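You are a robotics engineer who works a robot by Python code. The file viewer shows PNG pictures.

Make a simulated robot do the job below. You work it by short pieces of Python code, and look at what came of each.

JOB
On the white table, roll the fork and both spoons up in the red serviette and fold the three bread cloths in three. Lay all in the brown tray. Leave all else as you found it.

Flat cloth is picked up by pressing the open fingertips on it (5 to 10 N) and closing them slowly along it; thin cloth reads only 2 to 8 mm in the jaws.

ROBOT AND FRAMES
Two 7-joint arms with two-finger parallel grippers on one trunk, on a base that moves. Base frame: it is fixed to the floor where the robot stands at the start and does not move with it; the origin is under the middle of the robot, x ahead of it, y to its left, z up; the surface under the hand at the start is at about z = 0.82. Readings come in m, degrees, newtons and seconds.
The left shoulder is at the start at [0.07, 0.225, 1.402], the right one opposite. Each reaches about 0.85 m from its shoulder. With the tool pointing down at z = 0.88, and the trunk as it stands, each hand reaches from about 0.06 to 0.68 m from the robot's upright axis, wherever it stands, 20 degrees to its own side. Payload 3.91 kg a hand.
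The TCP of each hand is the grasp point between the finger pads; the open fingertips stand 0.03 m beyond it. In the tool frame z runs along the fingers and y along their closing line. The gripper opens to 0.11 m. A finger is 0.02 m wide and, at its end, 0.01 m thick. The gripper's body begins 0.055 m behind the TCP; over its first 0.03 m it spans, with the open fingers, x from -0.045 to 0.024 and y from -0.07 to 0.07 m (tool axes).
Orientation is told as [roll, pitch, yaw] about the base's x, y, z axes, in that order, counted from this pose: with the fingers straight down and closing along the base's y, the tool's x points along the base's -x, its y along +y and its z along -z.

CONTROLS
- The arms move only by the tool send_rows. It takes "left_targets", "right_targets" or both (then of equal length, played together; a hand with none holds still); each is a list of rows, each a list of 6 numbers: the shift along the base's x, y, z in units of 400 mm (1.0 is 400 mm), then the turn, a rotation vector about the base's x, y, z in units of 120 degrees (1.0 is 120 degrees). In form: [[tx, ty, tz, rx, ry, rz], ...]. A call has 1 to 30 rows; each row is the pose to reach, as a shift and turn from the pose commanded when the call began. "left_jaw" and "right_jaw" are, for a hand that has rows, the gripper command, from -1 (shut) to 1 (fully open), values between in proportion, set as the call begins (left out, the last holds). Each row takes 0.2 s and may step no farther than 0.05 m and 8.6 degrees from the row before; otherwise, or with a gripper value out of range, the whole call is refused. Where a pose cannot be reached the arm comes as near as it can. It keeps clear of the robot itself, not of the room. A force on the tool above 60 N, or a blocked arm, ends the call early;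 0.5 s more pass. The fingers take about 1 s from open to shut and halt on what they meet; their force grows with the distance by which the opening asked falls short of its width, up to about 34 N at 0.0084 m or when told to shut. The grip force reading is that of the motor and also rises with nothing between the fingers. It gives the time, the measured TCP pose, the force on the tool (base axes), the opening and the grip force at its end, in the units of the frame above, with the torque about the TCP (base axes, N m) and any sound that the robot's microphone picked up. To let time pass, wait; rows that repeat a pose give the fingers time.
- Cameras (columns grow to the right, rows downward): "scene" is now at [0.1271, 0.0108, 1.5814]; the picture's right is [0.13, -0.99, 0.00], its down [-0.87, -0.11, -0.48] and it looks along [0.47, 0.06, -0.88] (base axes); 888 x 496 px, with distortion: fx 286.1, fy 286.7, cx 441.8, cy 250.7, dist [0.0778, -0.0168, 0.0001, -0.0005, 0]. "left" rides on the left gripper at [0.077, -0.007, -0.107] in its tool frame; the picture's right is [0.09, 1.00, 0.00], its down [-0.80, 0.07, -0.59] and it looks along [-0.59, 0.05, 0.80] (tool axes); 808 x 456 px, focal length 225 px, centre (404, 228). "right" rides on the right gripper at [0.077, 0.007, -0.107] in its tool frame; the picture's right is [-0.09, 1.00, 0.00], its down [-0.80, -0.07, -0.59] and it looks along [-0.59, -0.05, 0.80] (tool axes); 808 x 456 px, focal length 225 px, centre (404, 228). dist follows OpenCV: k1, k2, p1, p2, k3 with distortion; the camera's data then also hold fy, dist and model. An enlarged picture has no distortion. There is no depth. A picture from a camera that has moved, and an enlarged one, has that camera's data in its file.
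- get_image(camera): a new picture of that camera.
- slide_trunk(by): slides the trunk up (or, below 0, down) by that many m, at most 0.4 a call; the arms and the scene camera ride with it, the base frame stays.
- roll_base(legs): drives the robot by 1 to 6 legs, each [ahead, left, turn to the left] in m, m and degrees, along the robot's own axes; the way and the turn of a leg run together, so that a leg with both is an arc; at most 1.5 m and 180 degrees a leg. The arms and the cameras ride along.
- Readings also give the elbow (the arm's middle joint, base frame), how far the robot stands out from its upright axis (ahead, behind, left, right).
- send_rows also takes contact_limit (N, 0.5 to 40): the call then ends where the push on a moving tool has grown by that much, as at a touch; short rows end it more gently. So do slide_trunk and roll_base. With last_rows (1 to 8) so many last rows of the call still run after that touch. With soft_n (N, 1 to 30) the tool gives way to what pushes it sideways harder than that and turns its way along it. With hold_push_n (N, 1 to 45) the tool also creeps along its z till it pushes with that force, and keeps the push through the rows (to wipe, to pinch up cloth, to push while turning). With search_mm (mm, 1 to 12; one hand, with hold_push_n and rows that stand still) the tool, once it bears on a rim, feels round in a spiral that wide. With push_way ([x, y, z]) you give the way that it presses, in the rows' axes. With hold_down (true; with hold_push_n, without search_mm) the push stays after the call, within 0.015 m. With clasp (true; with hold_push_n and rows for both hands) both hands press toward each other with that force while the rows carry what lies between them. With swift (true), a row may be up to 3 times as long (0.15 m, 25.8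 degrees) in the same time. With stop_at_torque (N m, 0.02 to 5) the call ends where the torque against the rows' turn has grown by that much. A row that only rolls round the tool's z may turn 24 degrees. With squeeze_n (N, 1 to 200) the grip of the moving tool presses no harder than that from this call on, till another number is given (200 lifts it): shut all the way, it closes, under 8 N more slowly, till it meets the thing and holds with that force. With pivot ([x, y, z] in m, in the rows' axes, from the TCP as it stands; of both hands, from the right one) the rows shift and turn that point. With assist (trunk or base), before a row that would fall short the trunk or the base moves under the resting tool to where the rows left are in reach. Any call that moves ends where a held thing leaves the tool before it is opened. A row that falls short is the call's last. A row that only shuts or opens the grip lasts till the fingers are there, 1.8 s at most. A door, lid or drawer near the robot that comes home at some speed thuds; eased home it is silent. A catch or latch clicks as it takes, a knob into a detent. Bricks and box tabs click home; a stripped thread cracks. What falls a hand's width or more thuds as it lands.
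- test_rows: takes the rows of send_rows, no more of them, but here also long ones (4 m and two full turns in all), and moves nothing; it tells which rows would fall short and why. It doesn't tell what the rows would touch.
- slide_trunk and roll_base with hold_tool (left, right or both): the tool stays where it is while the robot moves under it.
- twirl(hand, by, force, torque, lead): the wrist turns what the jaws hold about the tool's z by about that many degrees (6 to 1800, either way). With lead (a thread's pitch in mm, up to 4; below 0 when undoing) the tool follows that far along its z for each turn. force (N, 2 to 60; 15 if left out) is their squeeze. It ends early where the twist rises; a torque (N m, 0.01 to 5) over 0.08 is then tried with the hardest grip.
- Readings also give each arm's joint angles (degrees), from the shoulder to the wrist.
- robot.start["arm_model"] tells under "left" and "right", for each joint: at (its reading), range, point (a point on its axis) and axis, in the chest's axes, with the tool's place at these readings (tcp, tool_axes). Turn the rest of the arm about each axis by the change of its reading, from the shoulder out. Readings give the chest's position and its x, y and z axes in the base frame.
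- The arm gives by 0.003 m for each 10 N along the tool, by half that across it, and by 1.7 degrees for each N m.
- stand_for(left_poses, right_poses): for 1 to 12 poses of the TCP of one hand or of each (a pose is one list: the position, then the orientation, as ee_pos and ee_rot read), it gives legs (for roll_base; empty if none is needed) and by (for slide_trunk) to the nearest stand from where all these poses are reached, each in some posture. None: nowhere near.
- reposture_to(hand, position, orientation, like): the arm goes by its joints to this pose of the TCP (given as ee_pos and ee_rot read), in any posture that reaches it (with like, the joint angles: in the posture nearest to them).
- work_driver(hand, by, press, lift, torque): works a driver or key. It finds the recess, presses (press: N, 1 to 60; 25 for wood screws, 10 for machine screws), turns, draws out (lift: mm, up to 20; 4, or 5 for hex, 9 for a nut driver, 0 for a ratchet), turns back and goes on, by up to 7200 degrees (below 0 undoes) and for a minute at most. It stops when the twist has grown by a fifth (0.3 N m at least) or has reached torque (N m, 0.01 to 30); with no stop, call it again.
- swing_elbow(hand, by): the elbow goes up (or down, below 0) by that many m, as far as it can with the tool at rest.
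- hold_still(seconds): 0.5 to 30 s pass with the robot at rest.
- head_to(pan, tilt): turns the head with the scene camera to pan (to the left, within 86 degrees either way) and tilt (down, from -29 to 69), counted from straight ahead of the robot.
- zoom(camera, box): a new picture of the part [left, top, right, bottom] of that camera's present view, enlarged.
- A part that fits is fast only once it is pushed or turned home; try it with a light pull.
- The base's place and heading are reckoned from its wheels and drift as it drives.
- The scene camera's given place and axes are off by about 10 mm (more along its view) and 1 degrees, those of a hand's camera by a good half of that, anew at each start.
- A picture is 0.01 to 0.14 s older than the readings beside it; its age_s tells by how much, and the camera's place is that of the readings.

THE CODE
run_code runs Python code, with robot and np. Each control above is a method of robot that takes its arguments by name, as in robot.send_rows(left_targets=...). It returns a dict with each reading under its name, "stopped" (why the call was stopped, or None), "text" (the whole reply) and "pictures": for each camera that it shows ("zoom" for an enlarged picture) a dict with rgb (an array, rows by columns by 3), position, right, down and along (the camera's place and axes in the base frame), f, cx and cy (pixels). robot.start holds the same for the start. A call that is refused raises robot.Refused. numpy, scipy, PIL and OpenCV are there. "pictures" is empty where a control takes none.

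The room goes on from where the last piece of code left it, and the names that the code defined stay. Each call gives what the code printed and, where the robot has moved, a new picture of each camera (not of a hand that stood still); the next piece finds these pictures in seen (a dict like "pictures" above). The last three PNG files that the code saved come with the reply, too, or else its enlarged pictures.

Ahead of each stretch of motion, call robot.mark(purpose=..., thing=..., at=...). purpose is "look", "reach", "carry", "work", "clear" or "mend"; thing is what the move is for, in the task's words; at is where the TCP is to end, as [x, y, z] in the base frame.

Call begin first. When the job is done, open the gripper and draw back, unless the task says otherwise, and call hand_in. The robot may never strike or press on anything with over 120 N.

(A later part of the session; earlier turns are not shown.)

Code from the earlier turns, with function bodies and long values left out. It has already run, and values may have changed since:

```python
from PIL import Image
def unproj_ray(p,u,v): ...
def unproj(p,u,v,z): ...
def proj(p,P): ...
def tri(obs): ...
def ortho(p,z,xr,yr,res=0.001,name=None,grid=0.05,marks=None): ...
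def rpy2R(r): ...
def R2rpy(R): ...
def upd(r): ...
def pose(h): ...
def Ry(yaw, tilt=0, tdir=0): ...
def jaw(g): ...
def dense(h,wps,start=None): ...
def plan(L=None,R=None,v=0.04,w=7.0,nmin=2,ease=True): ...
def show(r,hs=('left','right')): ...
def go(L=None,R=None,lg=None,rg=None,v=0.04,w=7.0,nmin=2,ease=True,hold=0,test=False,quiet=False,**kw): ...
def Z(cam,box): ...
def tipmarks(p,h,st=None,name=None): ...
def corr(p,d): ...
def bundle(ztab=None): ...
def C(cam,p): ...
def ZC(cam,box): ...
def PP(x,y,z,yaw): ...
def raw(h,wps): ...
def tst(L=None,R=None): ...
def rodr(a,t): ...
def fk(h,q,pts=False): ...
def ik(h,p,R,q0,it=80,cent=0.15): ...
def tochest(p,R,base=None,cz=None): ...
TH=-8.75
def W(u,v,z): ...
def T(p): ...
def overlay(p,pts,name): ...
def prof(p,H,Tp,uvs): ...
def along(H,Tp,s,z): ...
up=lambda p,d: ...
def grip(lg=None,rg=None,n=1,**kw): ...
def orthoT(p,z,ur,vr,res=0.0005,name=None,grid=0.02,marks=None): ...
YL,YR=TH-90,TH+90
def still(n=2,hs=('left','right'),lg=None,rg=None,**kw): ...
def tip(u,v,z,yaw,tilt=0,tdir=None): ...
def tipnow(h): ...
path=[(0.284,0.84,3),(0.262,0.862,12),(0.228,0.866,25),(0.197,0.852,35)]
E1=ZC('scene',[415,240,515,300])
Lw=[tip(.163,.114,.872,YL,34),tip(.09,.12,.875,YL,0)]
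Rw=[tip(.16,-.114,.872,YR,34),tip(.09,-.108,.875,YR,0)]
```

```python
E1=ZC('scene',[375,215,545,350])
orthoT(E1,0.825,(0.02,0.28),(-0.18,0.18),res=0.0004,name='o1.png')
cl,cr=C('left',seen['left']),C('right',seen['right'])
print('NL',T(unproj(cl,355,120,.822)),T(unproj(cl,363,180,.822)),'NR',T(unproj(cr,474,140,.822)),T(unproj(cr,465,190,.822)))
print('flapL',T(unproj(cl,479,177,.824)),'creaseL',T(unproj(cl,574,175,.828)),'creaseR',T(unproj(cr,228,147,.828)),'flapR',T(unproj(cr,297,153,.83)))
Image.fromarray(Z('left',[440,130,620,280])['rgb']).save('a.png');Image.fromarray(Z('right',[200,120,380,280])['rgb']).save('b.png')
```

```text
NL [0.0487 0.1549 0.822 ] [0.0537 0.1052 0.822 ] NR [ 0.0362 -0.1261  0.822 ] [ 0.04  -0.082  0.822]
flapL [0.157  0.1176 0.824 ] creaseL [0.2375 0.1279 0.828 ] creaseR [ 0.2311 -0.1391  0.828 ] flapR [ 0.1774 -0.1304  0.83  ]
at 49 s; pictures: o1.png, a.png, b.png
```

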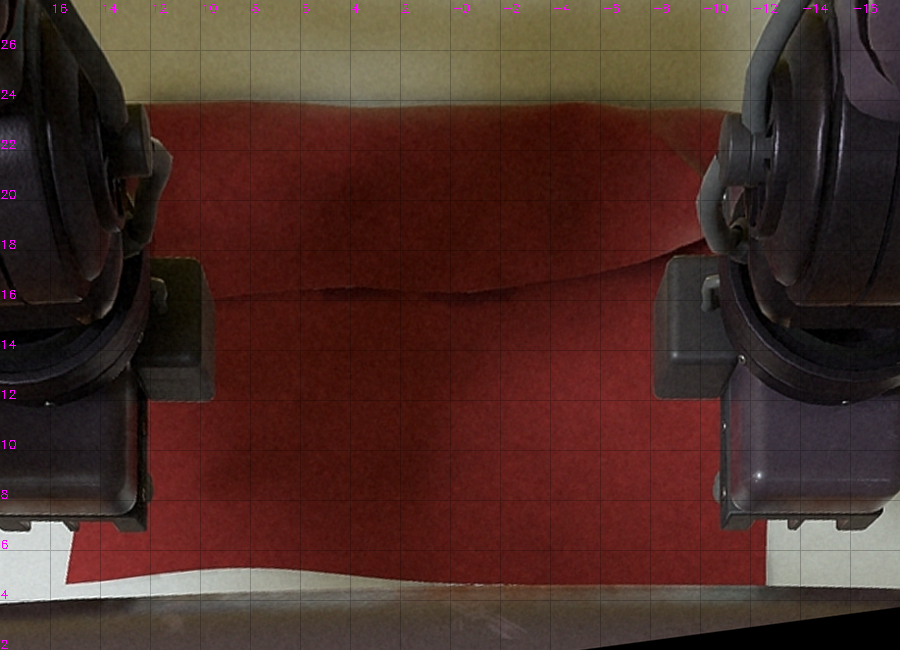

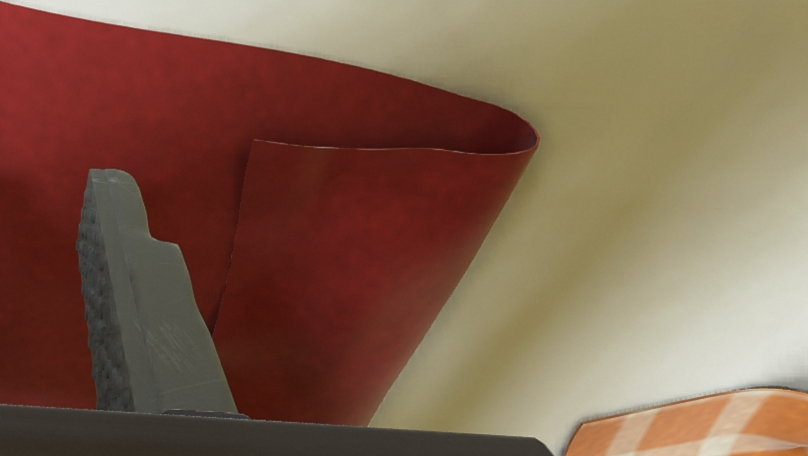

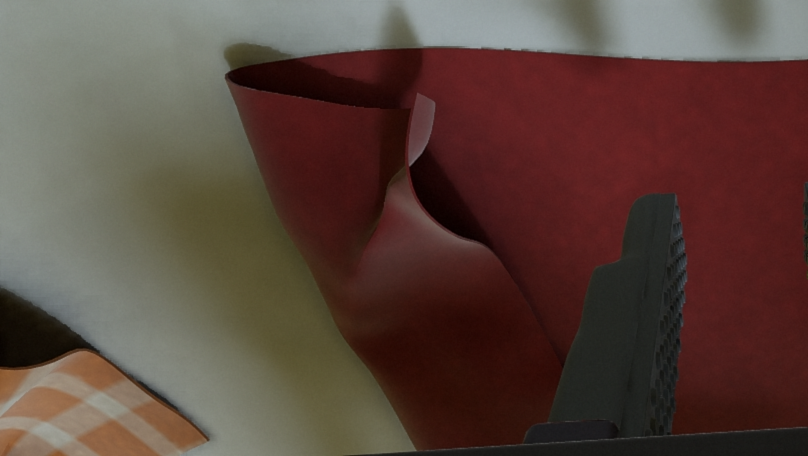

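```python
robot.mark(purpose='reach',thing='red serviette',at=W(.074,.125,.8515).tolist())
r=go(L=[(W(.075,.124,.875),Ry(YL)),(W(.074,.125,.853),None)],R=[(W(.063,-.098,.875),Ry(YR)),(W(.061,-.097,.853),None)],lg=0.031,rg=0.031,v=0.02,nmin=4)
robot.mark(purpose='work',thing='red serviette',at=W(.074,.125,.8515).tolist())
r=still(3,hold_push_n=7)
r=still(2,lg=0,rg=0,hold_push_n=7,squeeze_n=20)
E1=ZC('scene',[375,215,545,350])
orthoT(E1,0.825,(0.02,0.28),(-0.18,0.18),res=0.0004,name='o1.png')
```

```text
t=50.5 stopped=None
  left [0.3907, 0.2644, 0.8521] [0.2, 0.1, -99.0] F[1.9, 3.0, -1.1] gap 0.0308 grip 0.0 q[77, 37, -117, 122, -64, -27, 81]
  right [0.3436, 0.0459, 0.8527] [-0.1, -0.2, 81.2] F[0.0, 0.0, 1.1] gap 0.0308 grip 0.0 q[78, 29, -118, 121, -65, -27, 89]
  >> left joints allow a turn about the tool's z of: [260.0, -100.0] | right joints allow a turn about the tool's z of: [90.0, -270.0] (2s real)
t=51.4 stopped=None
  left [0.3905, 0.2637, 0.8513] [0.1, 0.1, -99.0] F[0.7, 2.6, 7.0] gap 0.0308 grip 0.1 q[77, 37, -117, 122, -64, -27, 80]
  right [0.3434, 0.0462, 0.8515] [-0.1, -0.2, 81.2] F[0.4, 0.5, 7.0] gap 0.0308 grip 0.1 q[78, 29, -118, 121, -65, -27, 88]
t=53.7 stopped=None
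  left [0.3907, 0.2626, 0.8515] [0.2, -0.1, -98.8] F[-0.1, -0.1, 6.4] gap 0.0019 grip 20.9 q[77, 37, -117, 121, -64, -27, 81]
  right [0.3437, 0.0473, 0.8516] [-0.2, -0.2, 81.4] F[1.2, 1.6, 10.1] gap 0.0015 grip 34.1 q[78, 29, -118, 121, -65, -27, 88]
at 54 s; pictures: scene, right, left, o1.png
```

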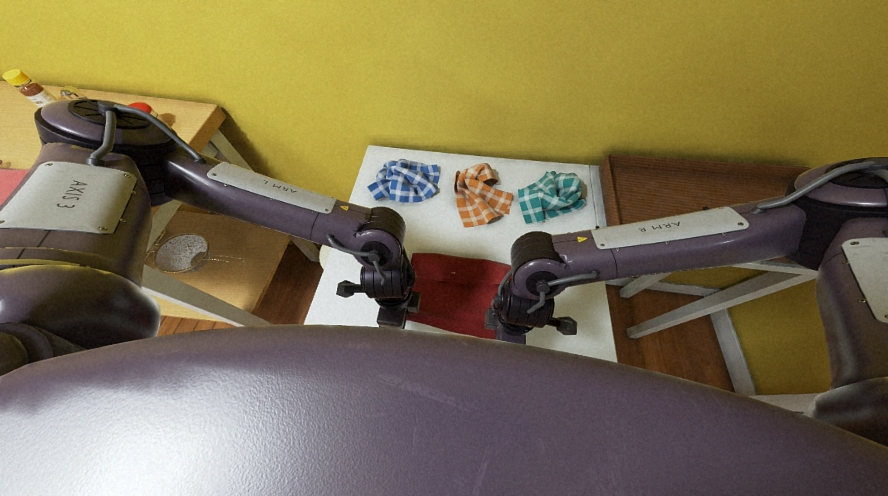

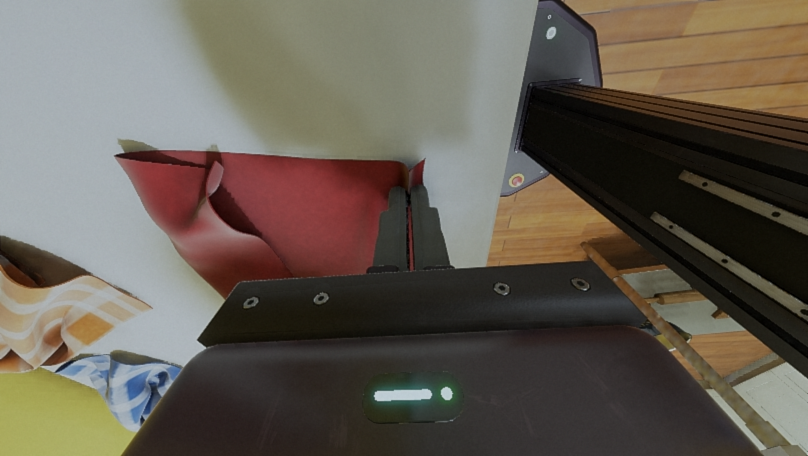

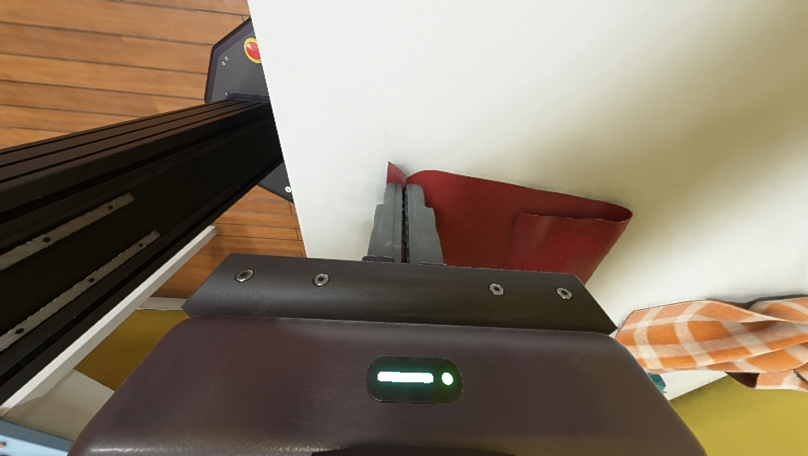

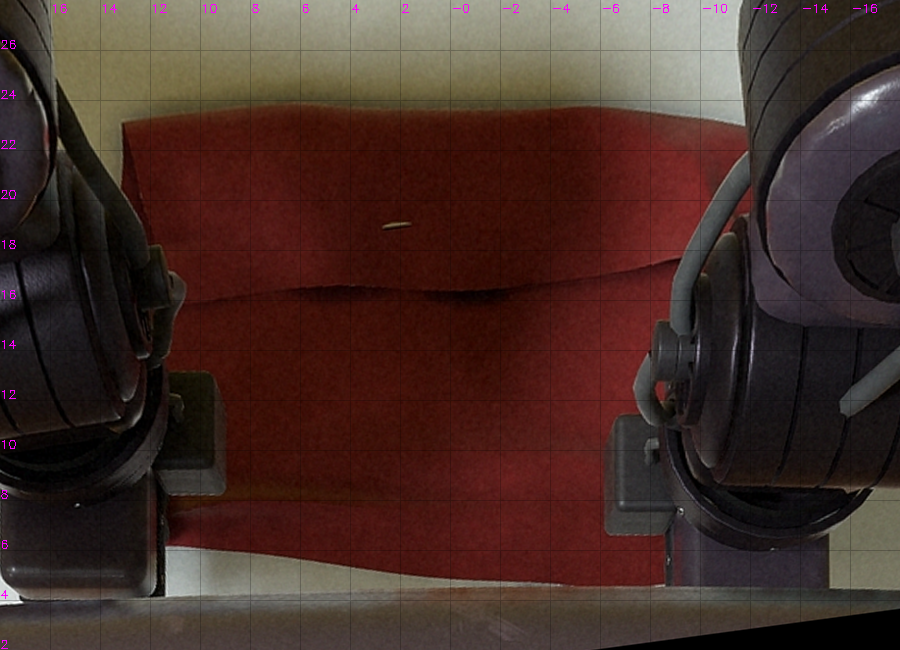

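```python
a_=Z('scene',[425,248,495,292]);b_=Z('right',[100,130,300,300])
```

```text
at 54 s; pictures: 088_zoom.png, 089_zoom.png
```

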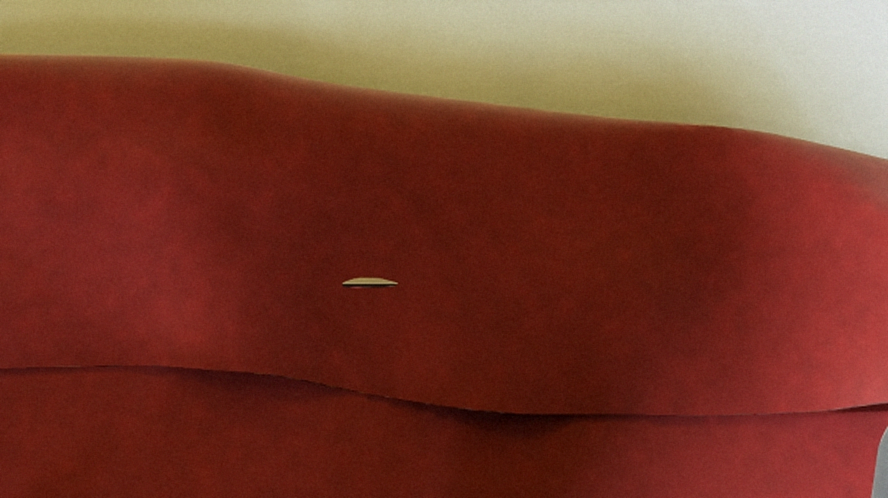

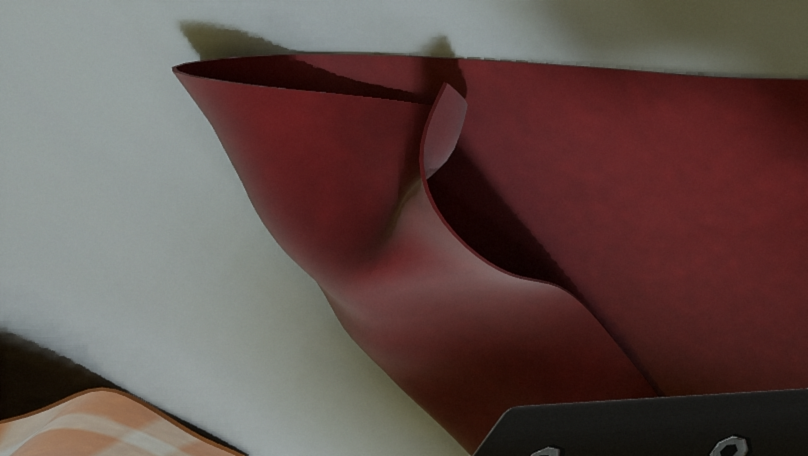

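```python
pL=[(0.082,.124,0.852,0),(0.115,.121,0.895,-7),(0.17,.117,0.912,-15),(0.23,.112,0.885,-24),(0.27,.109,0.841,-30)]
pR=[(0.069,-.096,0.854,0),(0.105,-.099,0.9,-7),(0.17,-.104,0.92,-15),(0.238,-.109,0.89,-24),(0.282,-.112,0.841,-30)]
Lw=[tip(u,v,z,YL,t) for u,v,z,t in pL];Rw=[tip(u,v,z,YR,t) for u,v,z,t in pR]
tst(Lw,Rw)
robot.mark(purpose='work',thing='red serviette',at=Lw[-1][0].tolist())
r=go(Lw,Rw,v=0.025,w=5)
print(tipnow('left'),tipnow('right'))
E1=ZC('scene',[385,215,545,335])
orthoT(E1,0.83,(0.08,0.34),(-0.18,0.18),res=0.0004,name='o1.png')
```

```text
right hand would fall short: row 5 (row 5: joint 3 at its end (1 is at the shoulder); short by 0.008 m and 1.0 degrees; another posture of the arm reaches the last pose; with assist the robot looks for a place from which the rows are in reach)
t=57.1 stopped=None
  left [0.5986, 0.2159, 0.8646] [-30.2, 0.0, -99.0] F[1.3, -0.4, 0.7] gap 0.0015 grip 20.5 q[83, -7, -144, 36, -73, 58, 40]
  right [0.5718, -0.0031, 0.872] [29.5, 0.1, 81.1] F[1.6, 2.0, 2.0] gap 0.0019 grip 20.9 q[82, -8, -144, 32, -77, 59, 36]
  >> right hand out of reach, approached as far as the arm can: row 14 (row 14: joint 3 at its end (1 is at the shoulder); short by 0.009 m and 1.0 degrees) | left joints allow a turn about the tool's z of: [210.0, -140.0] | right joints allow a turn about the tool's z of: [140.0, -210.0] (26s real)
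[0.2723 0.109  0.8387] [ 0.2794 -0.1117  0.8459]
at 57 s; pictures: scene, right, left, o1.png
```

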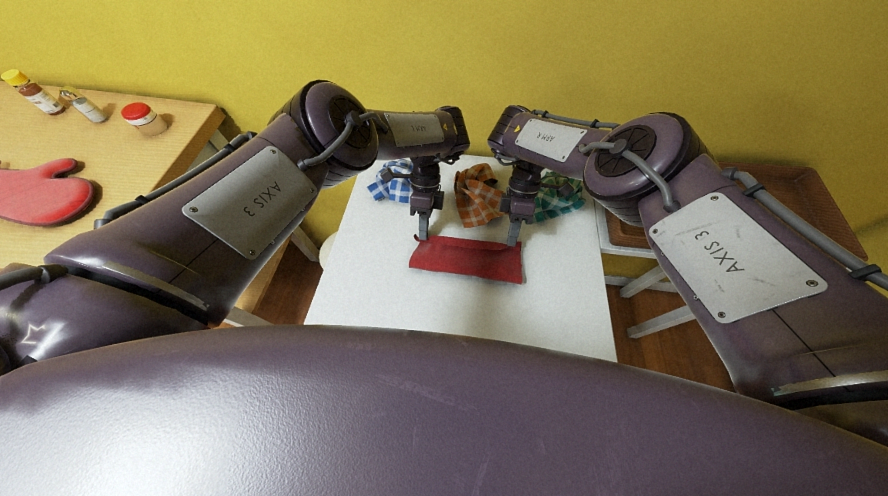

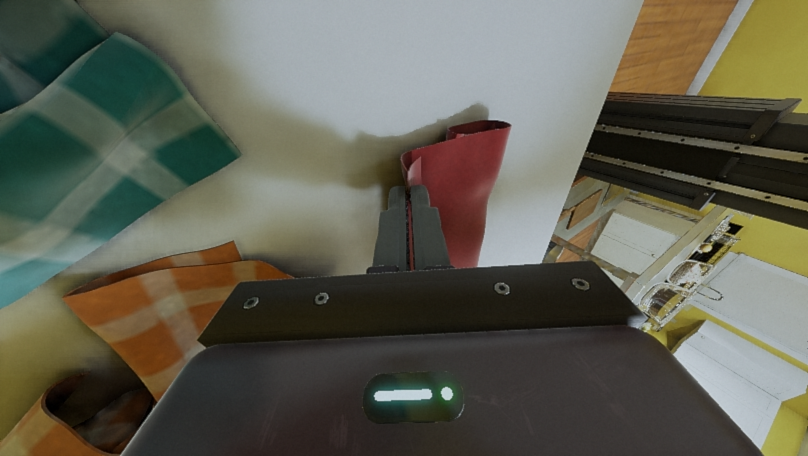

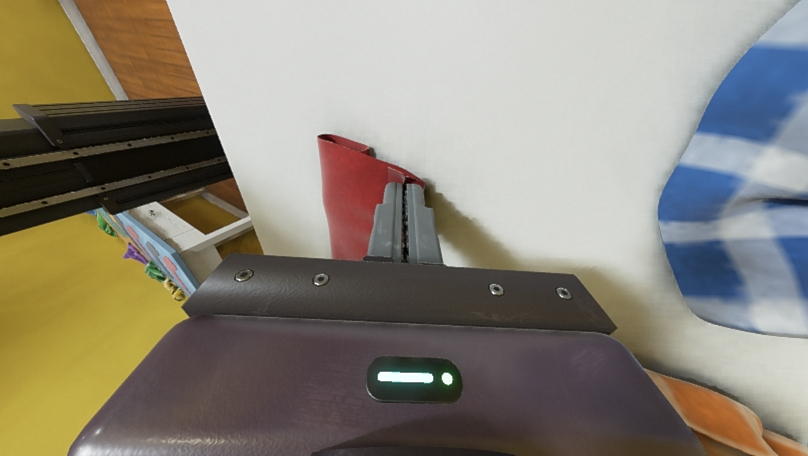

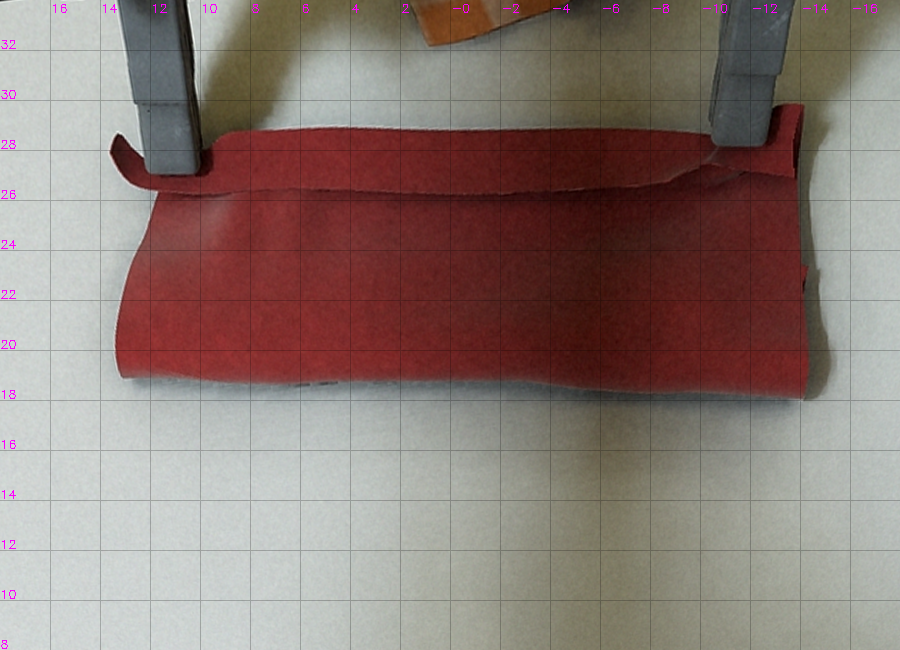

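```python
robot.mark(purpose='clear',thing='red serviette',at=W(.24,.12,.93).tolist())
r=grip(0.026,0.026)
Lw=[tip(.283,.112,.868,YL,-22),tip(.235,.125,.895,YL,0)];Rw=[tip(.287,-.114,.874,YR,-22),tip(.235,-.125,.895,YR,0)]
r=go(Lw,Rw,v=0.03,w=7)
E1=ZC('scene',[385,215,545,335])
orthoT(E1,0.83,(0.1,0.34),(-0.18,0.18),res=0.0004,name='o1.png')
Image.fromarray(Z('left',[320,70,500,210])['rgb']).save('a.png');Image.fromarray(Z('right',[320,70,500,210])['rgb']).save('b.png')
```

```text
t=58.6 stopped=None
  left [0.5956, 0.2165, 0.8646] [-30.4, 0.2, -99.1] F[1.5, 0.4, 0.8] gap 0.0258 grip 0.0 q[83, -6, -143, 38, -74, 57, 40]
  right [0.5716, -0.0037, 0.8709] [29.6, 0.1, 81.2] F[1.3, 3.0, 3.2] gap 0.0258 grip 0.1 q[82, -8, -144, 32, -77, 59, 36]
t=61.0 stopped=None
  left [0.5497, 0.2408, 0.9246] [0.0, -0.3, -98.5] F[0.9, 1.5, 1.3] gap 0.0258 grip 0.0 q[98, 31, -119, 103, -64, 1, 71]
  right [0.508, -0.0073, 0.925] [-0.2, -0.1, 81.2] F[0.9, 0.2, 1.2] gap 0.0258 grip 0.1 q[96, 31, -116, 103, -66, -1, 71]
  >> left joints allow a turn about the tool's z of: [250.0, -110.0] | right joints allow a turn about the tool's z of: [110.0, -250.0] (4s real)
at 61 s; pictures: scene, right, left, o1.png, a.png, b.png
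```

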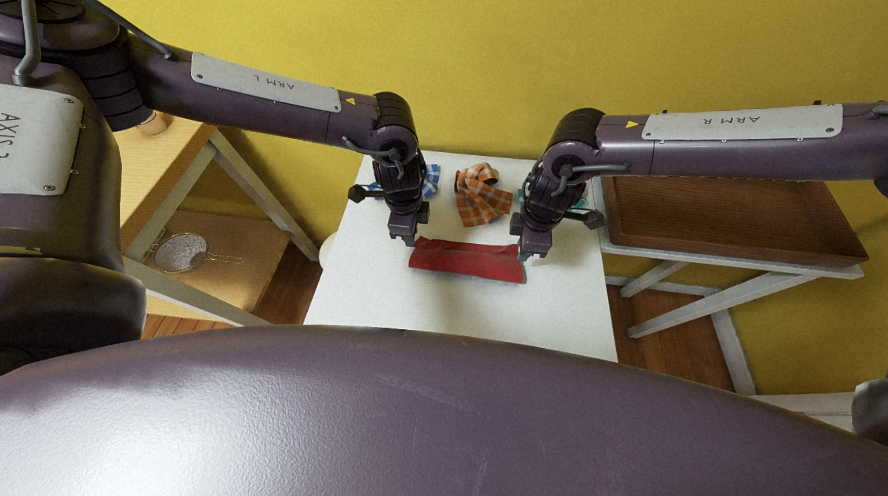

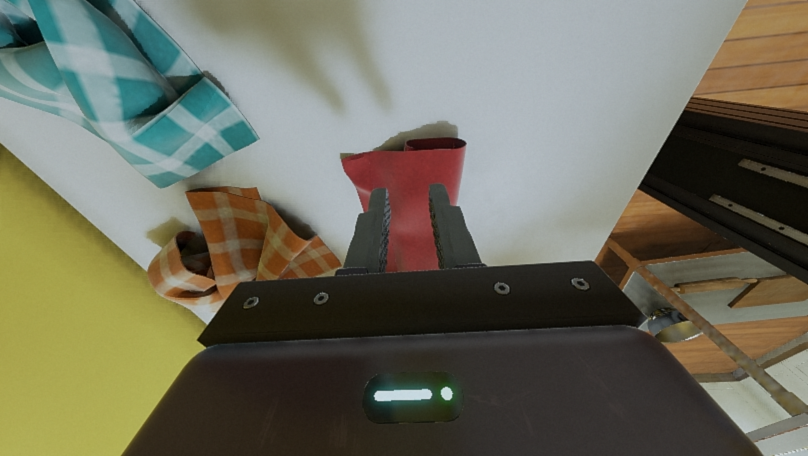

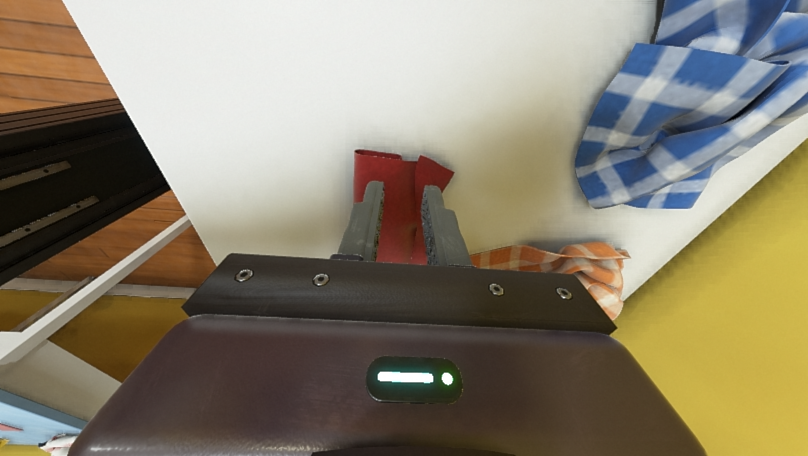

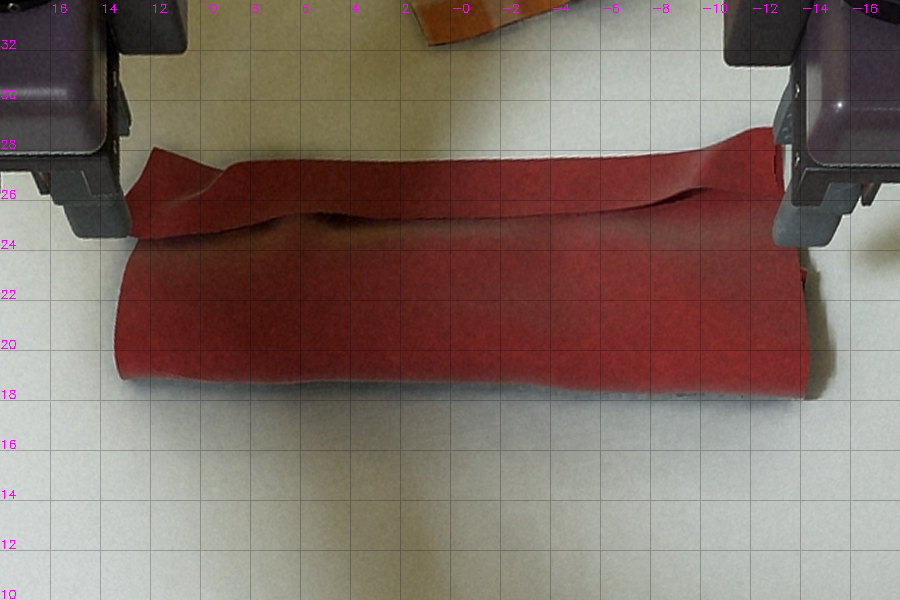

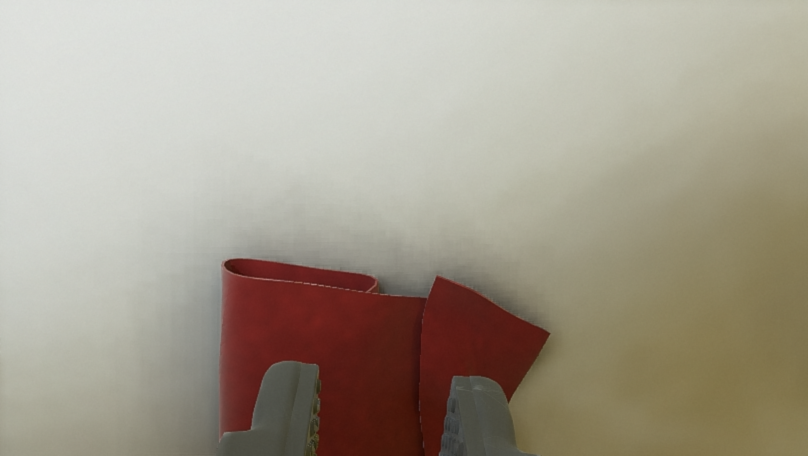

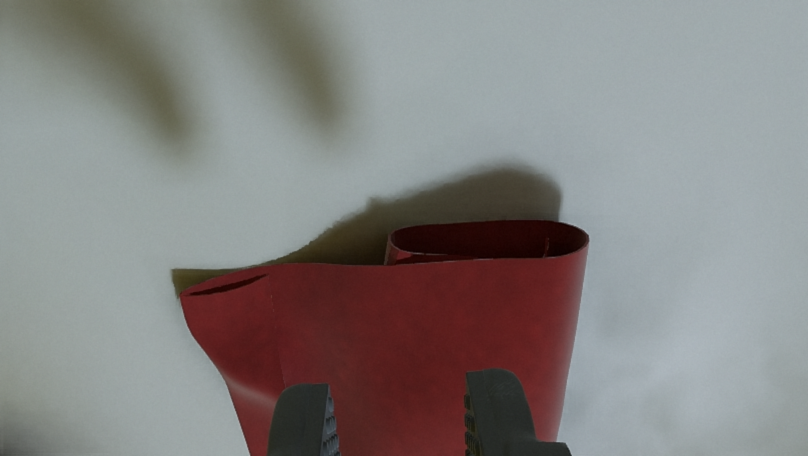

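```python
Lw=[tip(.215,.085,.872,YL),tip(.2105,.064,.852,YL),tip(.2105,.064,.823,YL)];Rw=[tip(.213,-.085,.872,YR),tip(.208,-.062,.852,YR),tip(.208,-.062,.823,YR)]
t_=tst(Lw,Rw)
if 'every row' in t_['text']:
    robot.mark(purpose='reach',thing='rolled serviette',at=Lw[-1][0].tolist())
    r=go(Lw,Rw,lg=0.068,rg=0.068,v=0.022)
    robot.mark(purpose='work',thing='rolled serviette',at=Lw[-1][0].tolist())
    r=grip(0,0,squeeze_n=7)
```

```text
every row is in reach
t=63.4 stopped=None
  left [0.5158, 0.1837, 0.8532] [0.0, 0.1, -98.9] F[-0.1, 2.6, 1.7] gap 0.068 grip 0.0 q[87, 19, -120, 95, -59, -6, 75]
  right [0.4937, 0.0591, 0.854] [0.0, 0.0, 81.2] F[-0.3, -0.7, 1.7] gap 0.0676 grip 0.2 q[85, 18, -117, 94, -62, -7, 75]
  >> left joints allow a turn about the tool's z of: [170.0, -110.0] | right joints allow a turn about the tool's z of: [110.0, -170.0] (8s real)
t=66.6 stopped=None
  left [0.516, 0.1825, 0.8537] [0.1, 0.1, -98.9] F[1.1, 3.1, 2.7] gap 0.038 grip 4.8 q[87, 18, -120, 95, -59, -6, 75]
  right [0.4941, 0.0591, 0.8569] [-0.2, -0.1, 81.4] F[0.1, -0.7, 9.7] gap 0.0353 grip 6.9 q[85, 19, -117, 95, -62, -7, 75]
at 67 s; pictures: scene, right, left
```

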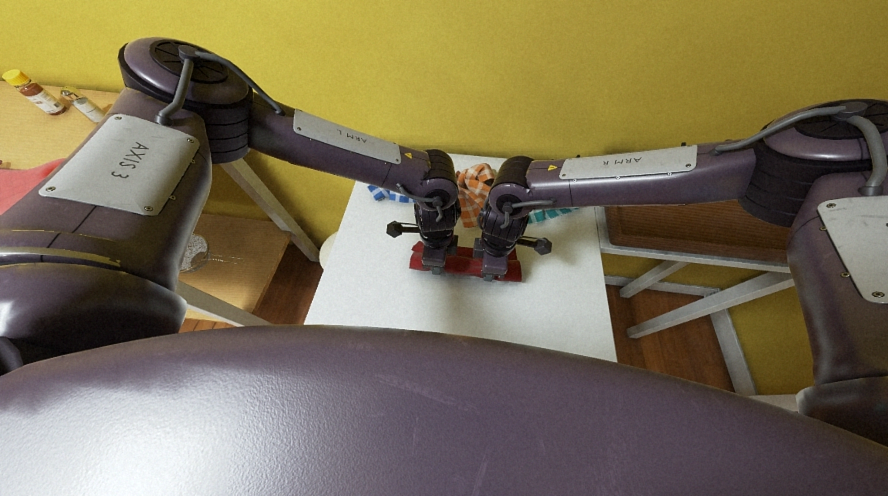

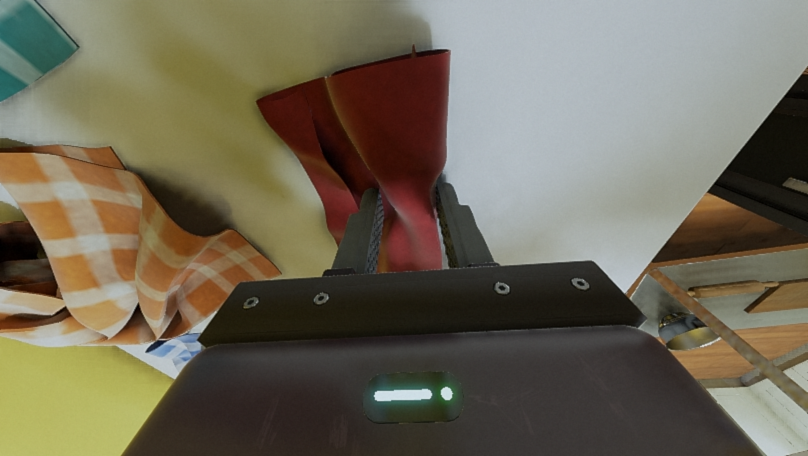

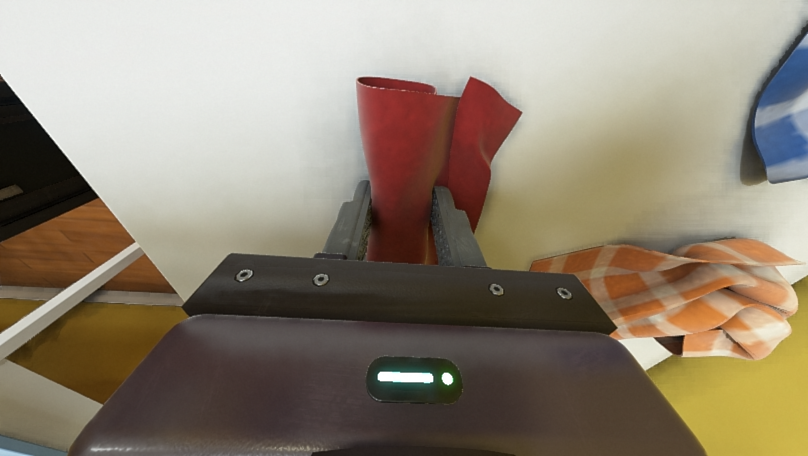

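```python
Lw=[tip(.2105,.063,.84,YL),tip(.2,.063,.88,YL,5),tip(.18,.063,.9,YL,12)];Rw=[tip(.208,-.062,.842,YR),tip(.198,-.062,.882,YR,5),tip(.178,-.062,.902,YR,12)]
robot.mark(purpose='work',thing='rolled serviette',at=Lw[-1][0].tolist())
r=go(Lw,Rw,v=0.015,w=4,squeeze_n=9)
E1=ZC('scene',[385,215,545,335])
Image.fromarray(E1['rgb']).save('o1.png')
Image.fromarray(Z('left',[300,30,540,230])['rgb']).save('a.png');Image.fromarray(Z('right',[260,20,500,220])['rgb']).save('b.png')
```

```text
t=67.7 stopped=stopped in row 5 (right hand): the held thing left the tool; the commanded pose is now the measured one
  left [0.5043, 0.1843, 0.9052] [4.7, 0.1, -98.8] F[2.2, 1.7, -1.2] gap 0.0228 grip 0.0 q[93, 22, -118, 106, -63, -9, 83]
  right [0.4833, 0.0602, 0.9047] [-4.4, -0.1, 81.1] F[1.6, -1.5, 1.5] gap 0.0251 grip 0.0 q[90, 22, -114, 105, -66, -11, 82]
  >> left joints allow a turn about the tool's z of: [170.0, -100.0] | right joints allow a turn about the tool's z of: [90.0, -170.0] | stopped in row 5 (right hand): the held thing left the tool; the commanded pose is now the measured one (8s real)
at 69 s; pictures: scene, right, left, o1.png, a.png, b.png
```

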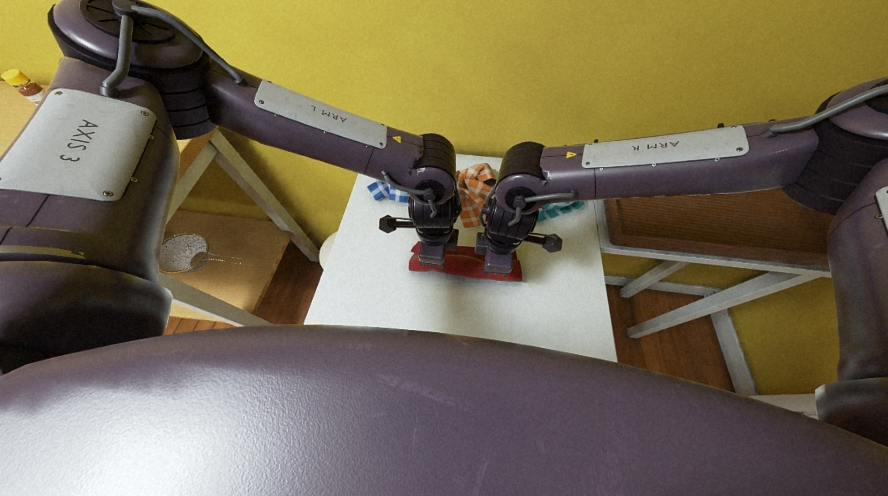

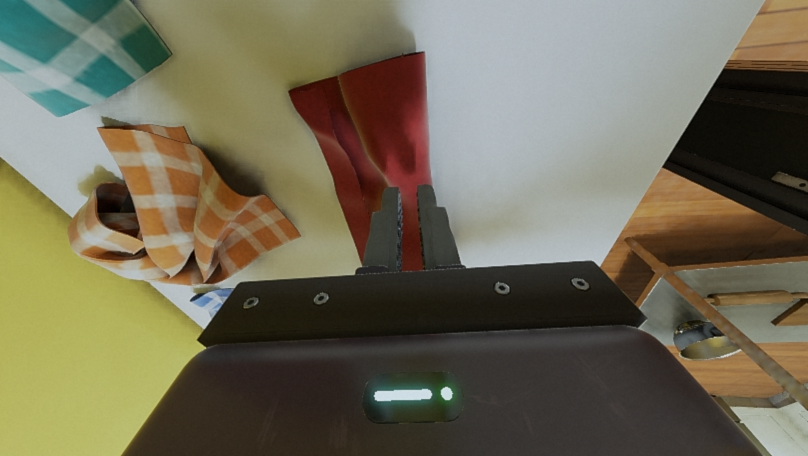

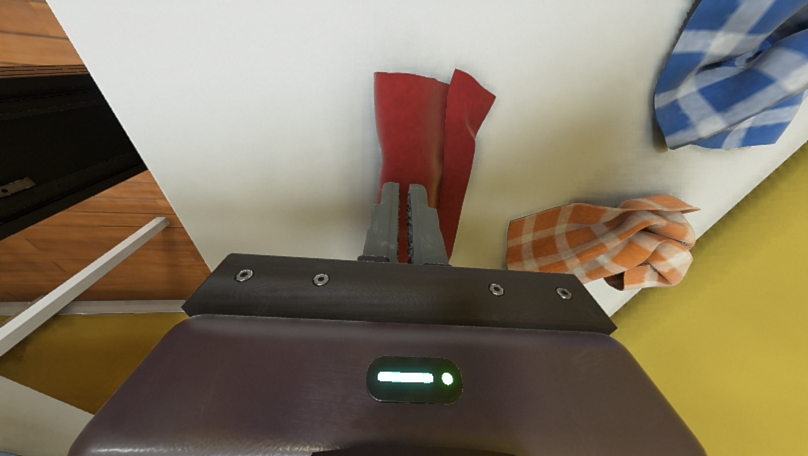

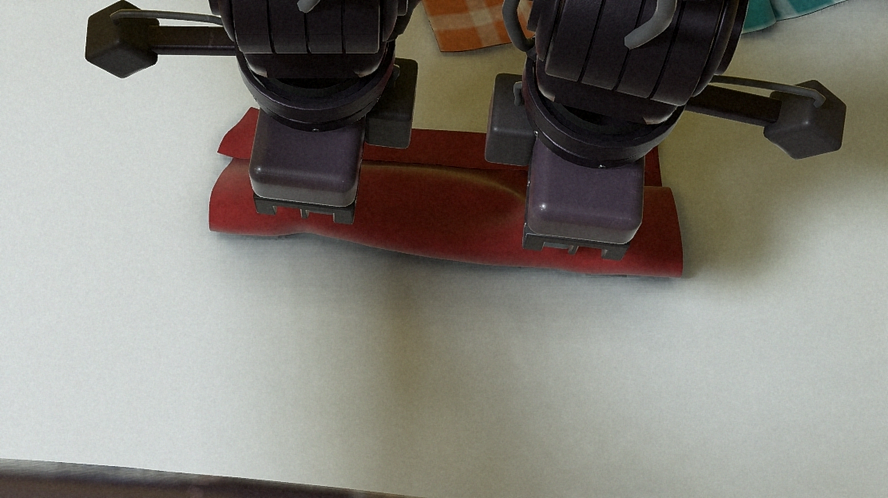

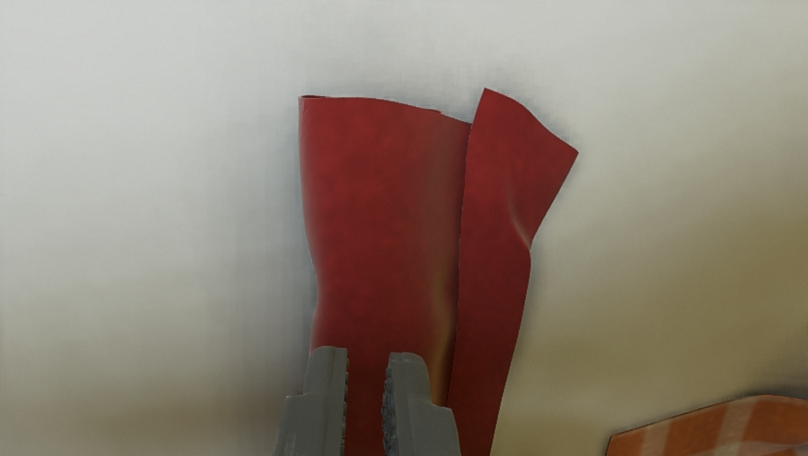

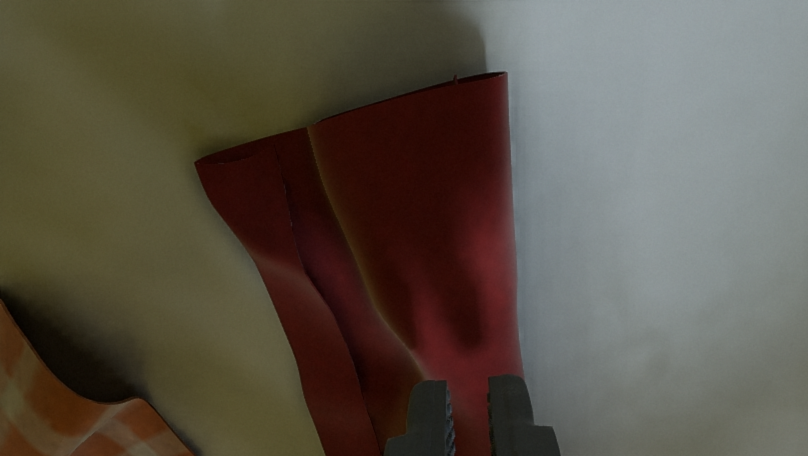

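```python
cl,cr=C('left',seen['left']),C('right',seen['right'])
a1=orthoT(cl,0.828,(0.16,0.31),(0.04,0.16),res=0.0003,grid=0.01)
a2=orthoT(cr,0.828,(0.16,0.31),(-0.16,-0.04),res=0.0003,grid=0.01)
Image.fromarray(np.hstack([a1,a2])).save('a.png')
orthoT(E1,0.828,(0.14,0.32),(-0.18,0.18),res=0.0004,name='o1.png')
```

```text
at 69 s; pictures: a.png, o1.png
```

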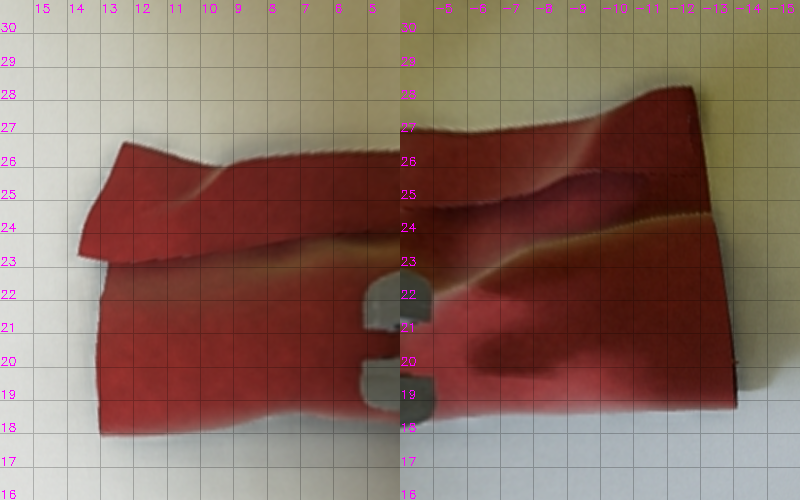

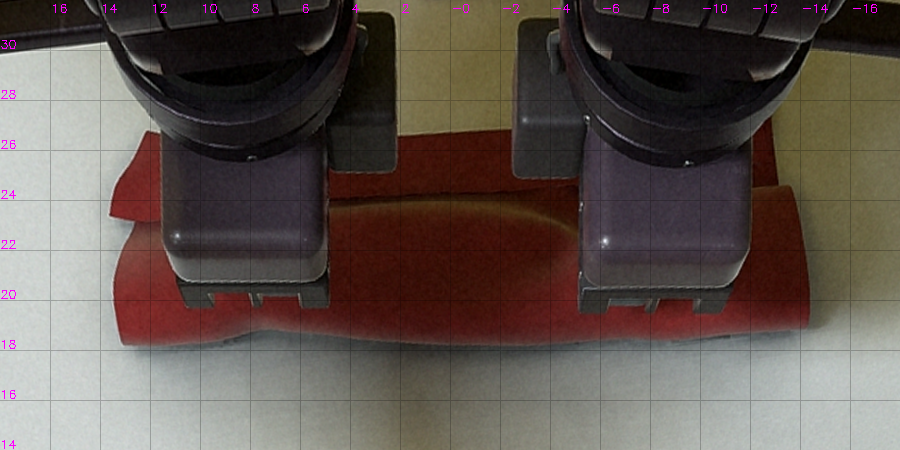

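```python
Lw=[tip(.202,.105,.868,YL),tip(.2025,.118,.845,YL),tip(.2025,.118,.8218,YL)];Rw=[tip(.212,-.108,.87,YR),tip(.214,-.122,.847,YR),tip(.214,-.122,.8215,YR)]
robot.mark(purpose='mend',thing='rolled serviette',at=Lw[-1][0].tolist())
r=go(Lw,Rw,lg=0.055,rg=0.064,v=0.018,squeeze_n=25)
robot.mark(purpose='work',thing='rolled serviette',at=Lw[-1][0].tolist())
r=still(2,lg=0,rg=0,hold_push_n=5,squeeze_n=25)
E1=ZC('scene',[385,215,545,335])
Image.fromarray(E1['rgb']).save('o1.png')
Image.fromarray(Z('left',[320,120,500,270])['rgb']).save('a.png');Image.fromarray(Z('right',[320,120,500,270])['rgb']).save('b.png')
```

```text
t=70.8 stopped=None
  left [0.5162, 0.2376, 0.8525] [0.2, 0.0, -98.7] F[0.5, 3.7, 4.2] gap 0.0555 grip 0.2 q[88, 28, -123, 101, -57, -8, 71]
  right [0.4911, -0.0013, 0.8519] [0.1, 0.0, 81.1] F[-0.7, 0.0, 3.3] gap 0.0638 grip 0.1 q[85, 28, -119, 98, -60, -8, 68]
  >> left joints allow a turn about the tool's z of: [250.0, -110.0] | right joints allow a turn about the tool's z of: [110.0, -250.0] (4s real)
t=73.9 stopped=None
  left [0.5164, 0.2375, 0.8525] [0.1, -0.1, -98.6] F[0.3, 2.6, 4.7] gap 0.0038 grip 20.7 q[88, 28, -123, 101, -57, -8, 71]
  right [0.4914, -0.0014, 0.8517] [-0.1, -0.1, 81.0] F[1.4, -1.1, 6.0] gap 0.0106 grip 19.0 q[85, 28, -118, 98, -60, -8, 68]
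at 74 s; pictures: scene, right, left, o1.png, a.png, b.png
```

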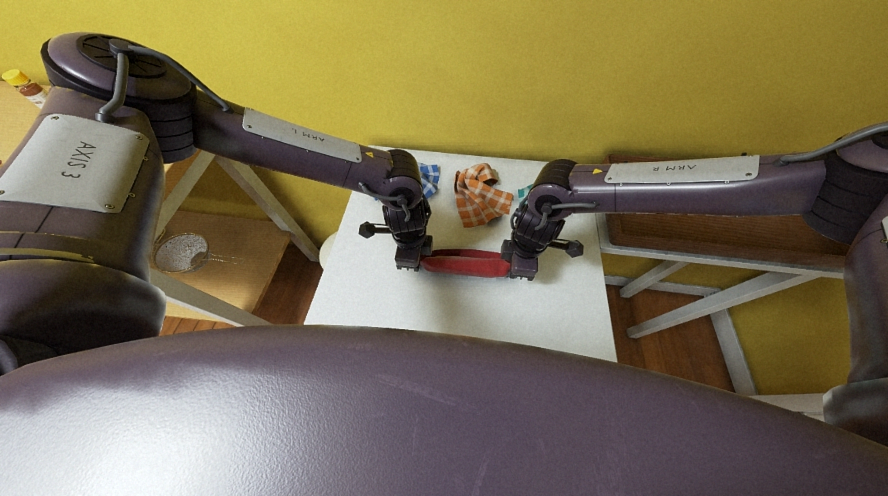

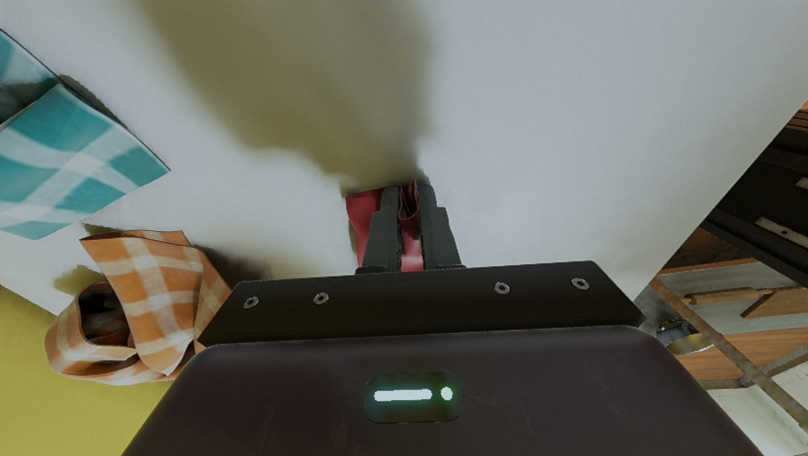

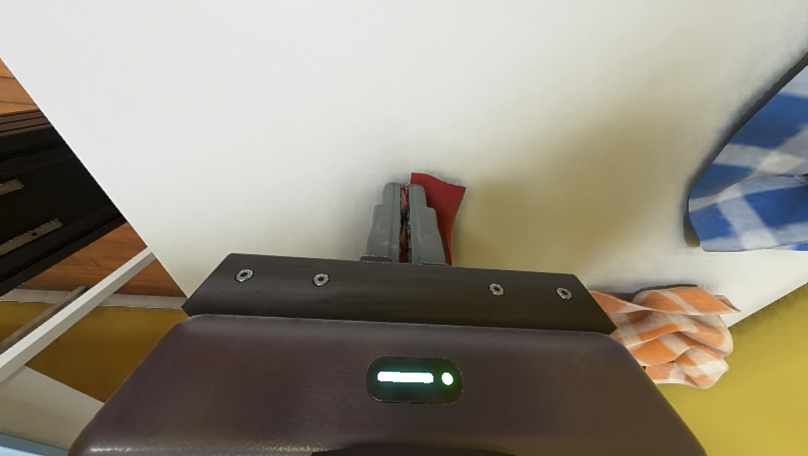

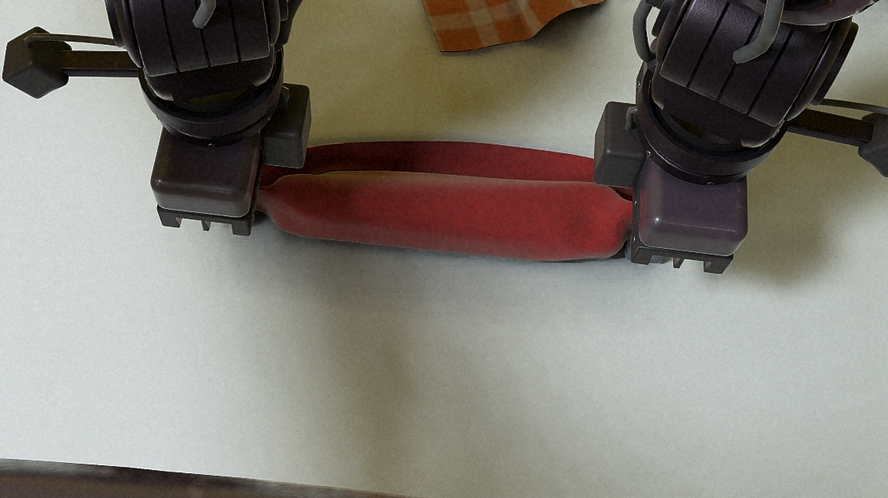

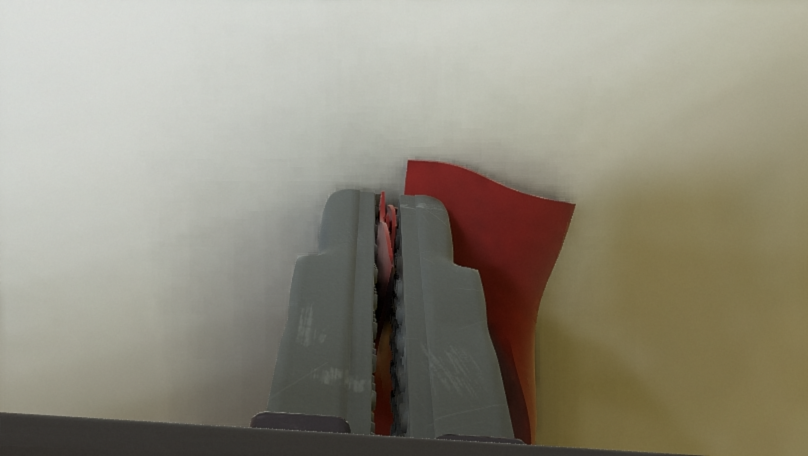

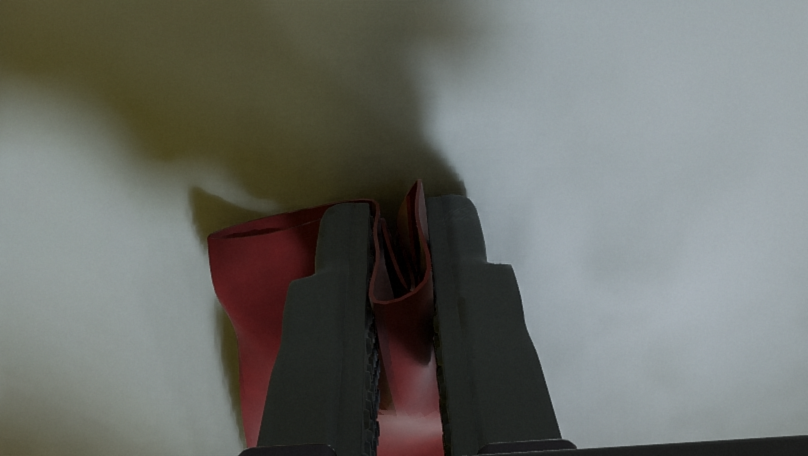

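```python
robot.mark(purpose='work',thing='rolled serviette',at=tip(.213,-.12,.824,YR)[0].tolist())
r=go(R=[tip(.213,-.12,.824,YR)],rg=0,v=0.002,nmin=3,hold=2,squeeze_n=200)
b_=Z('right',[320,120,500,270]);a_=Z('scene',[415,240,535,300])
```

```text
t=75.2 stopped=None
  right [0.4898, 0.0012, 0.8527] [0.0, -0.1, 81.5] F[0.2, 0.8, 2.4] gap 0.008 grip 34.3 q[85, 28, -118, 98, -60, -8, 68]
  >> right joints allow a turn about the tool's z of: [110.0, -250.0] (11s real)
at 75 s; pictures: scene, 116_zoom.png, 117_zoom.png
```

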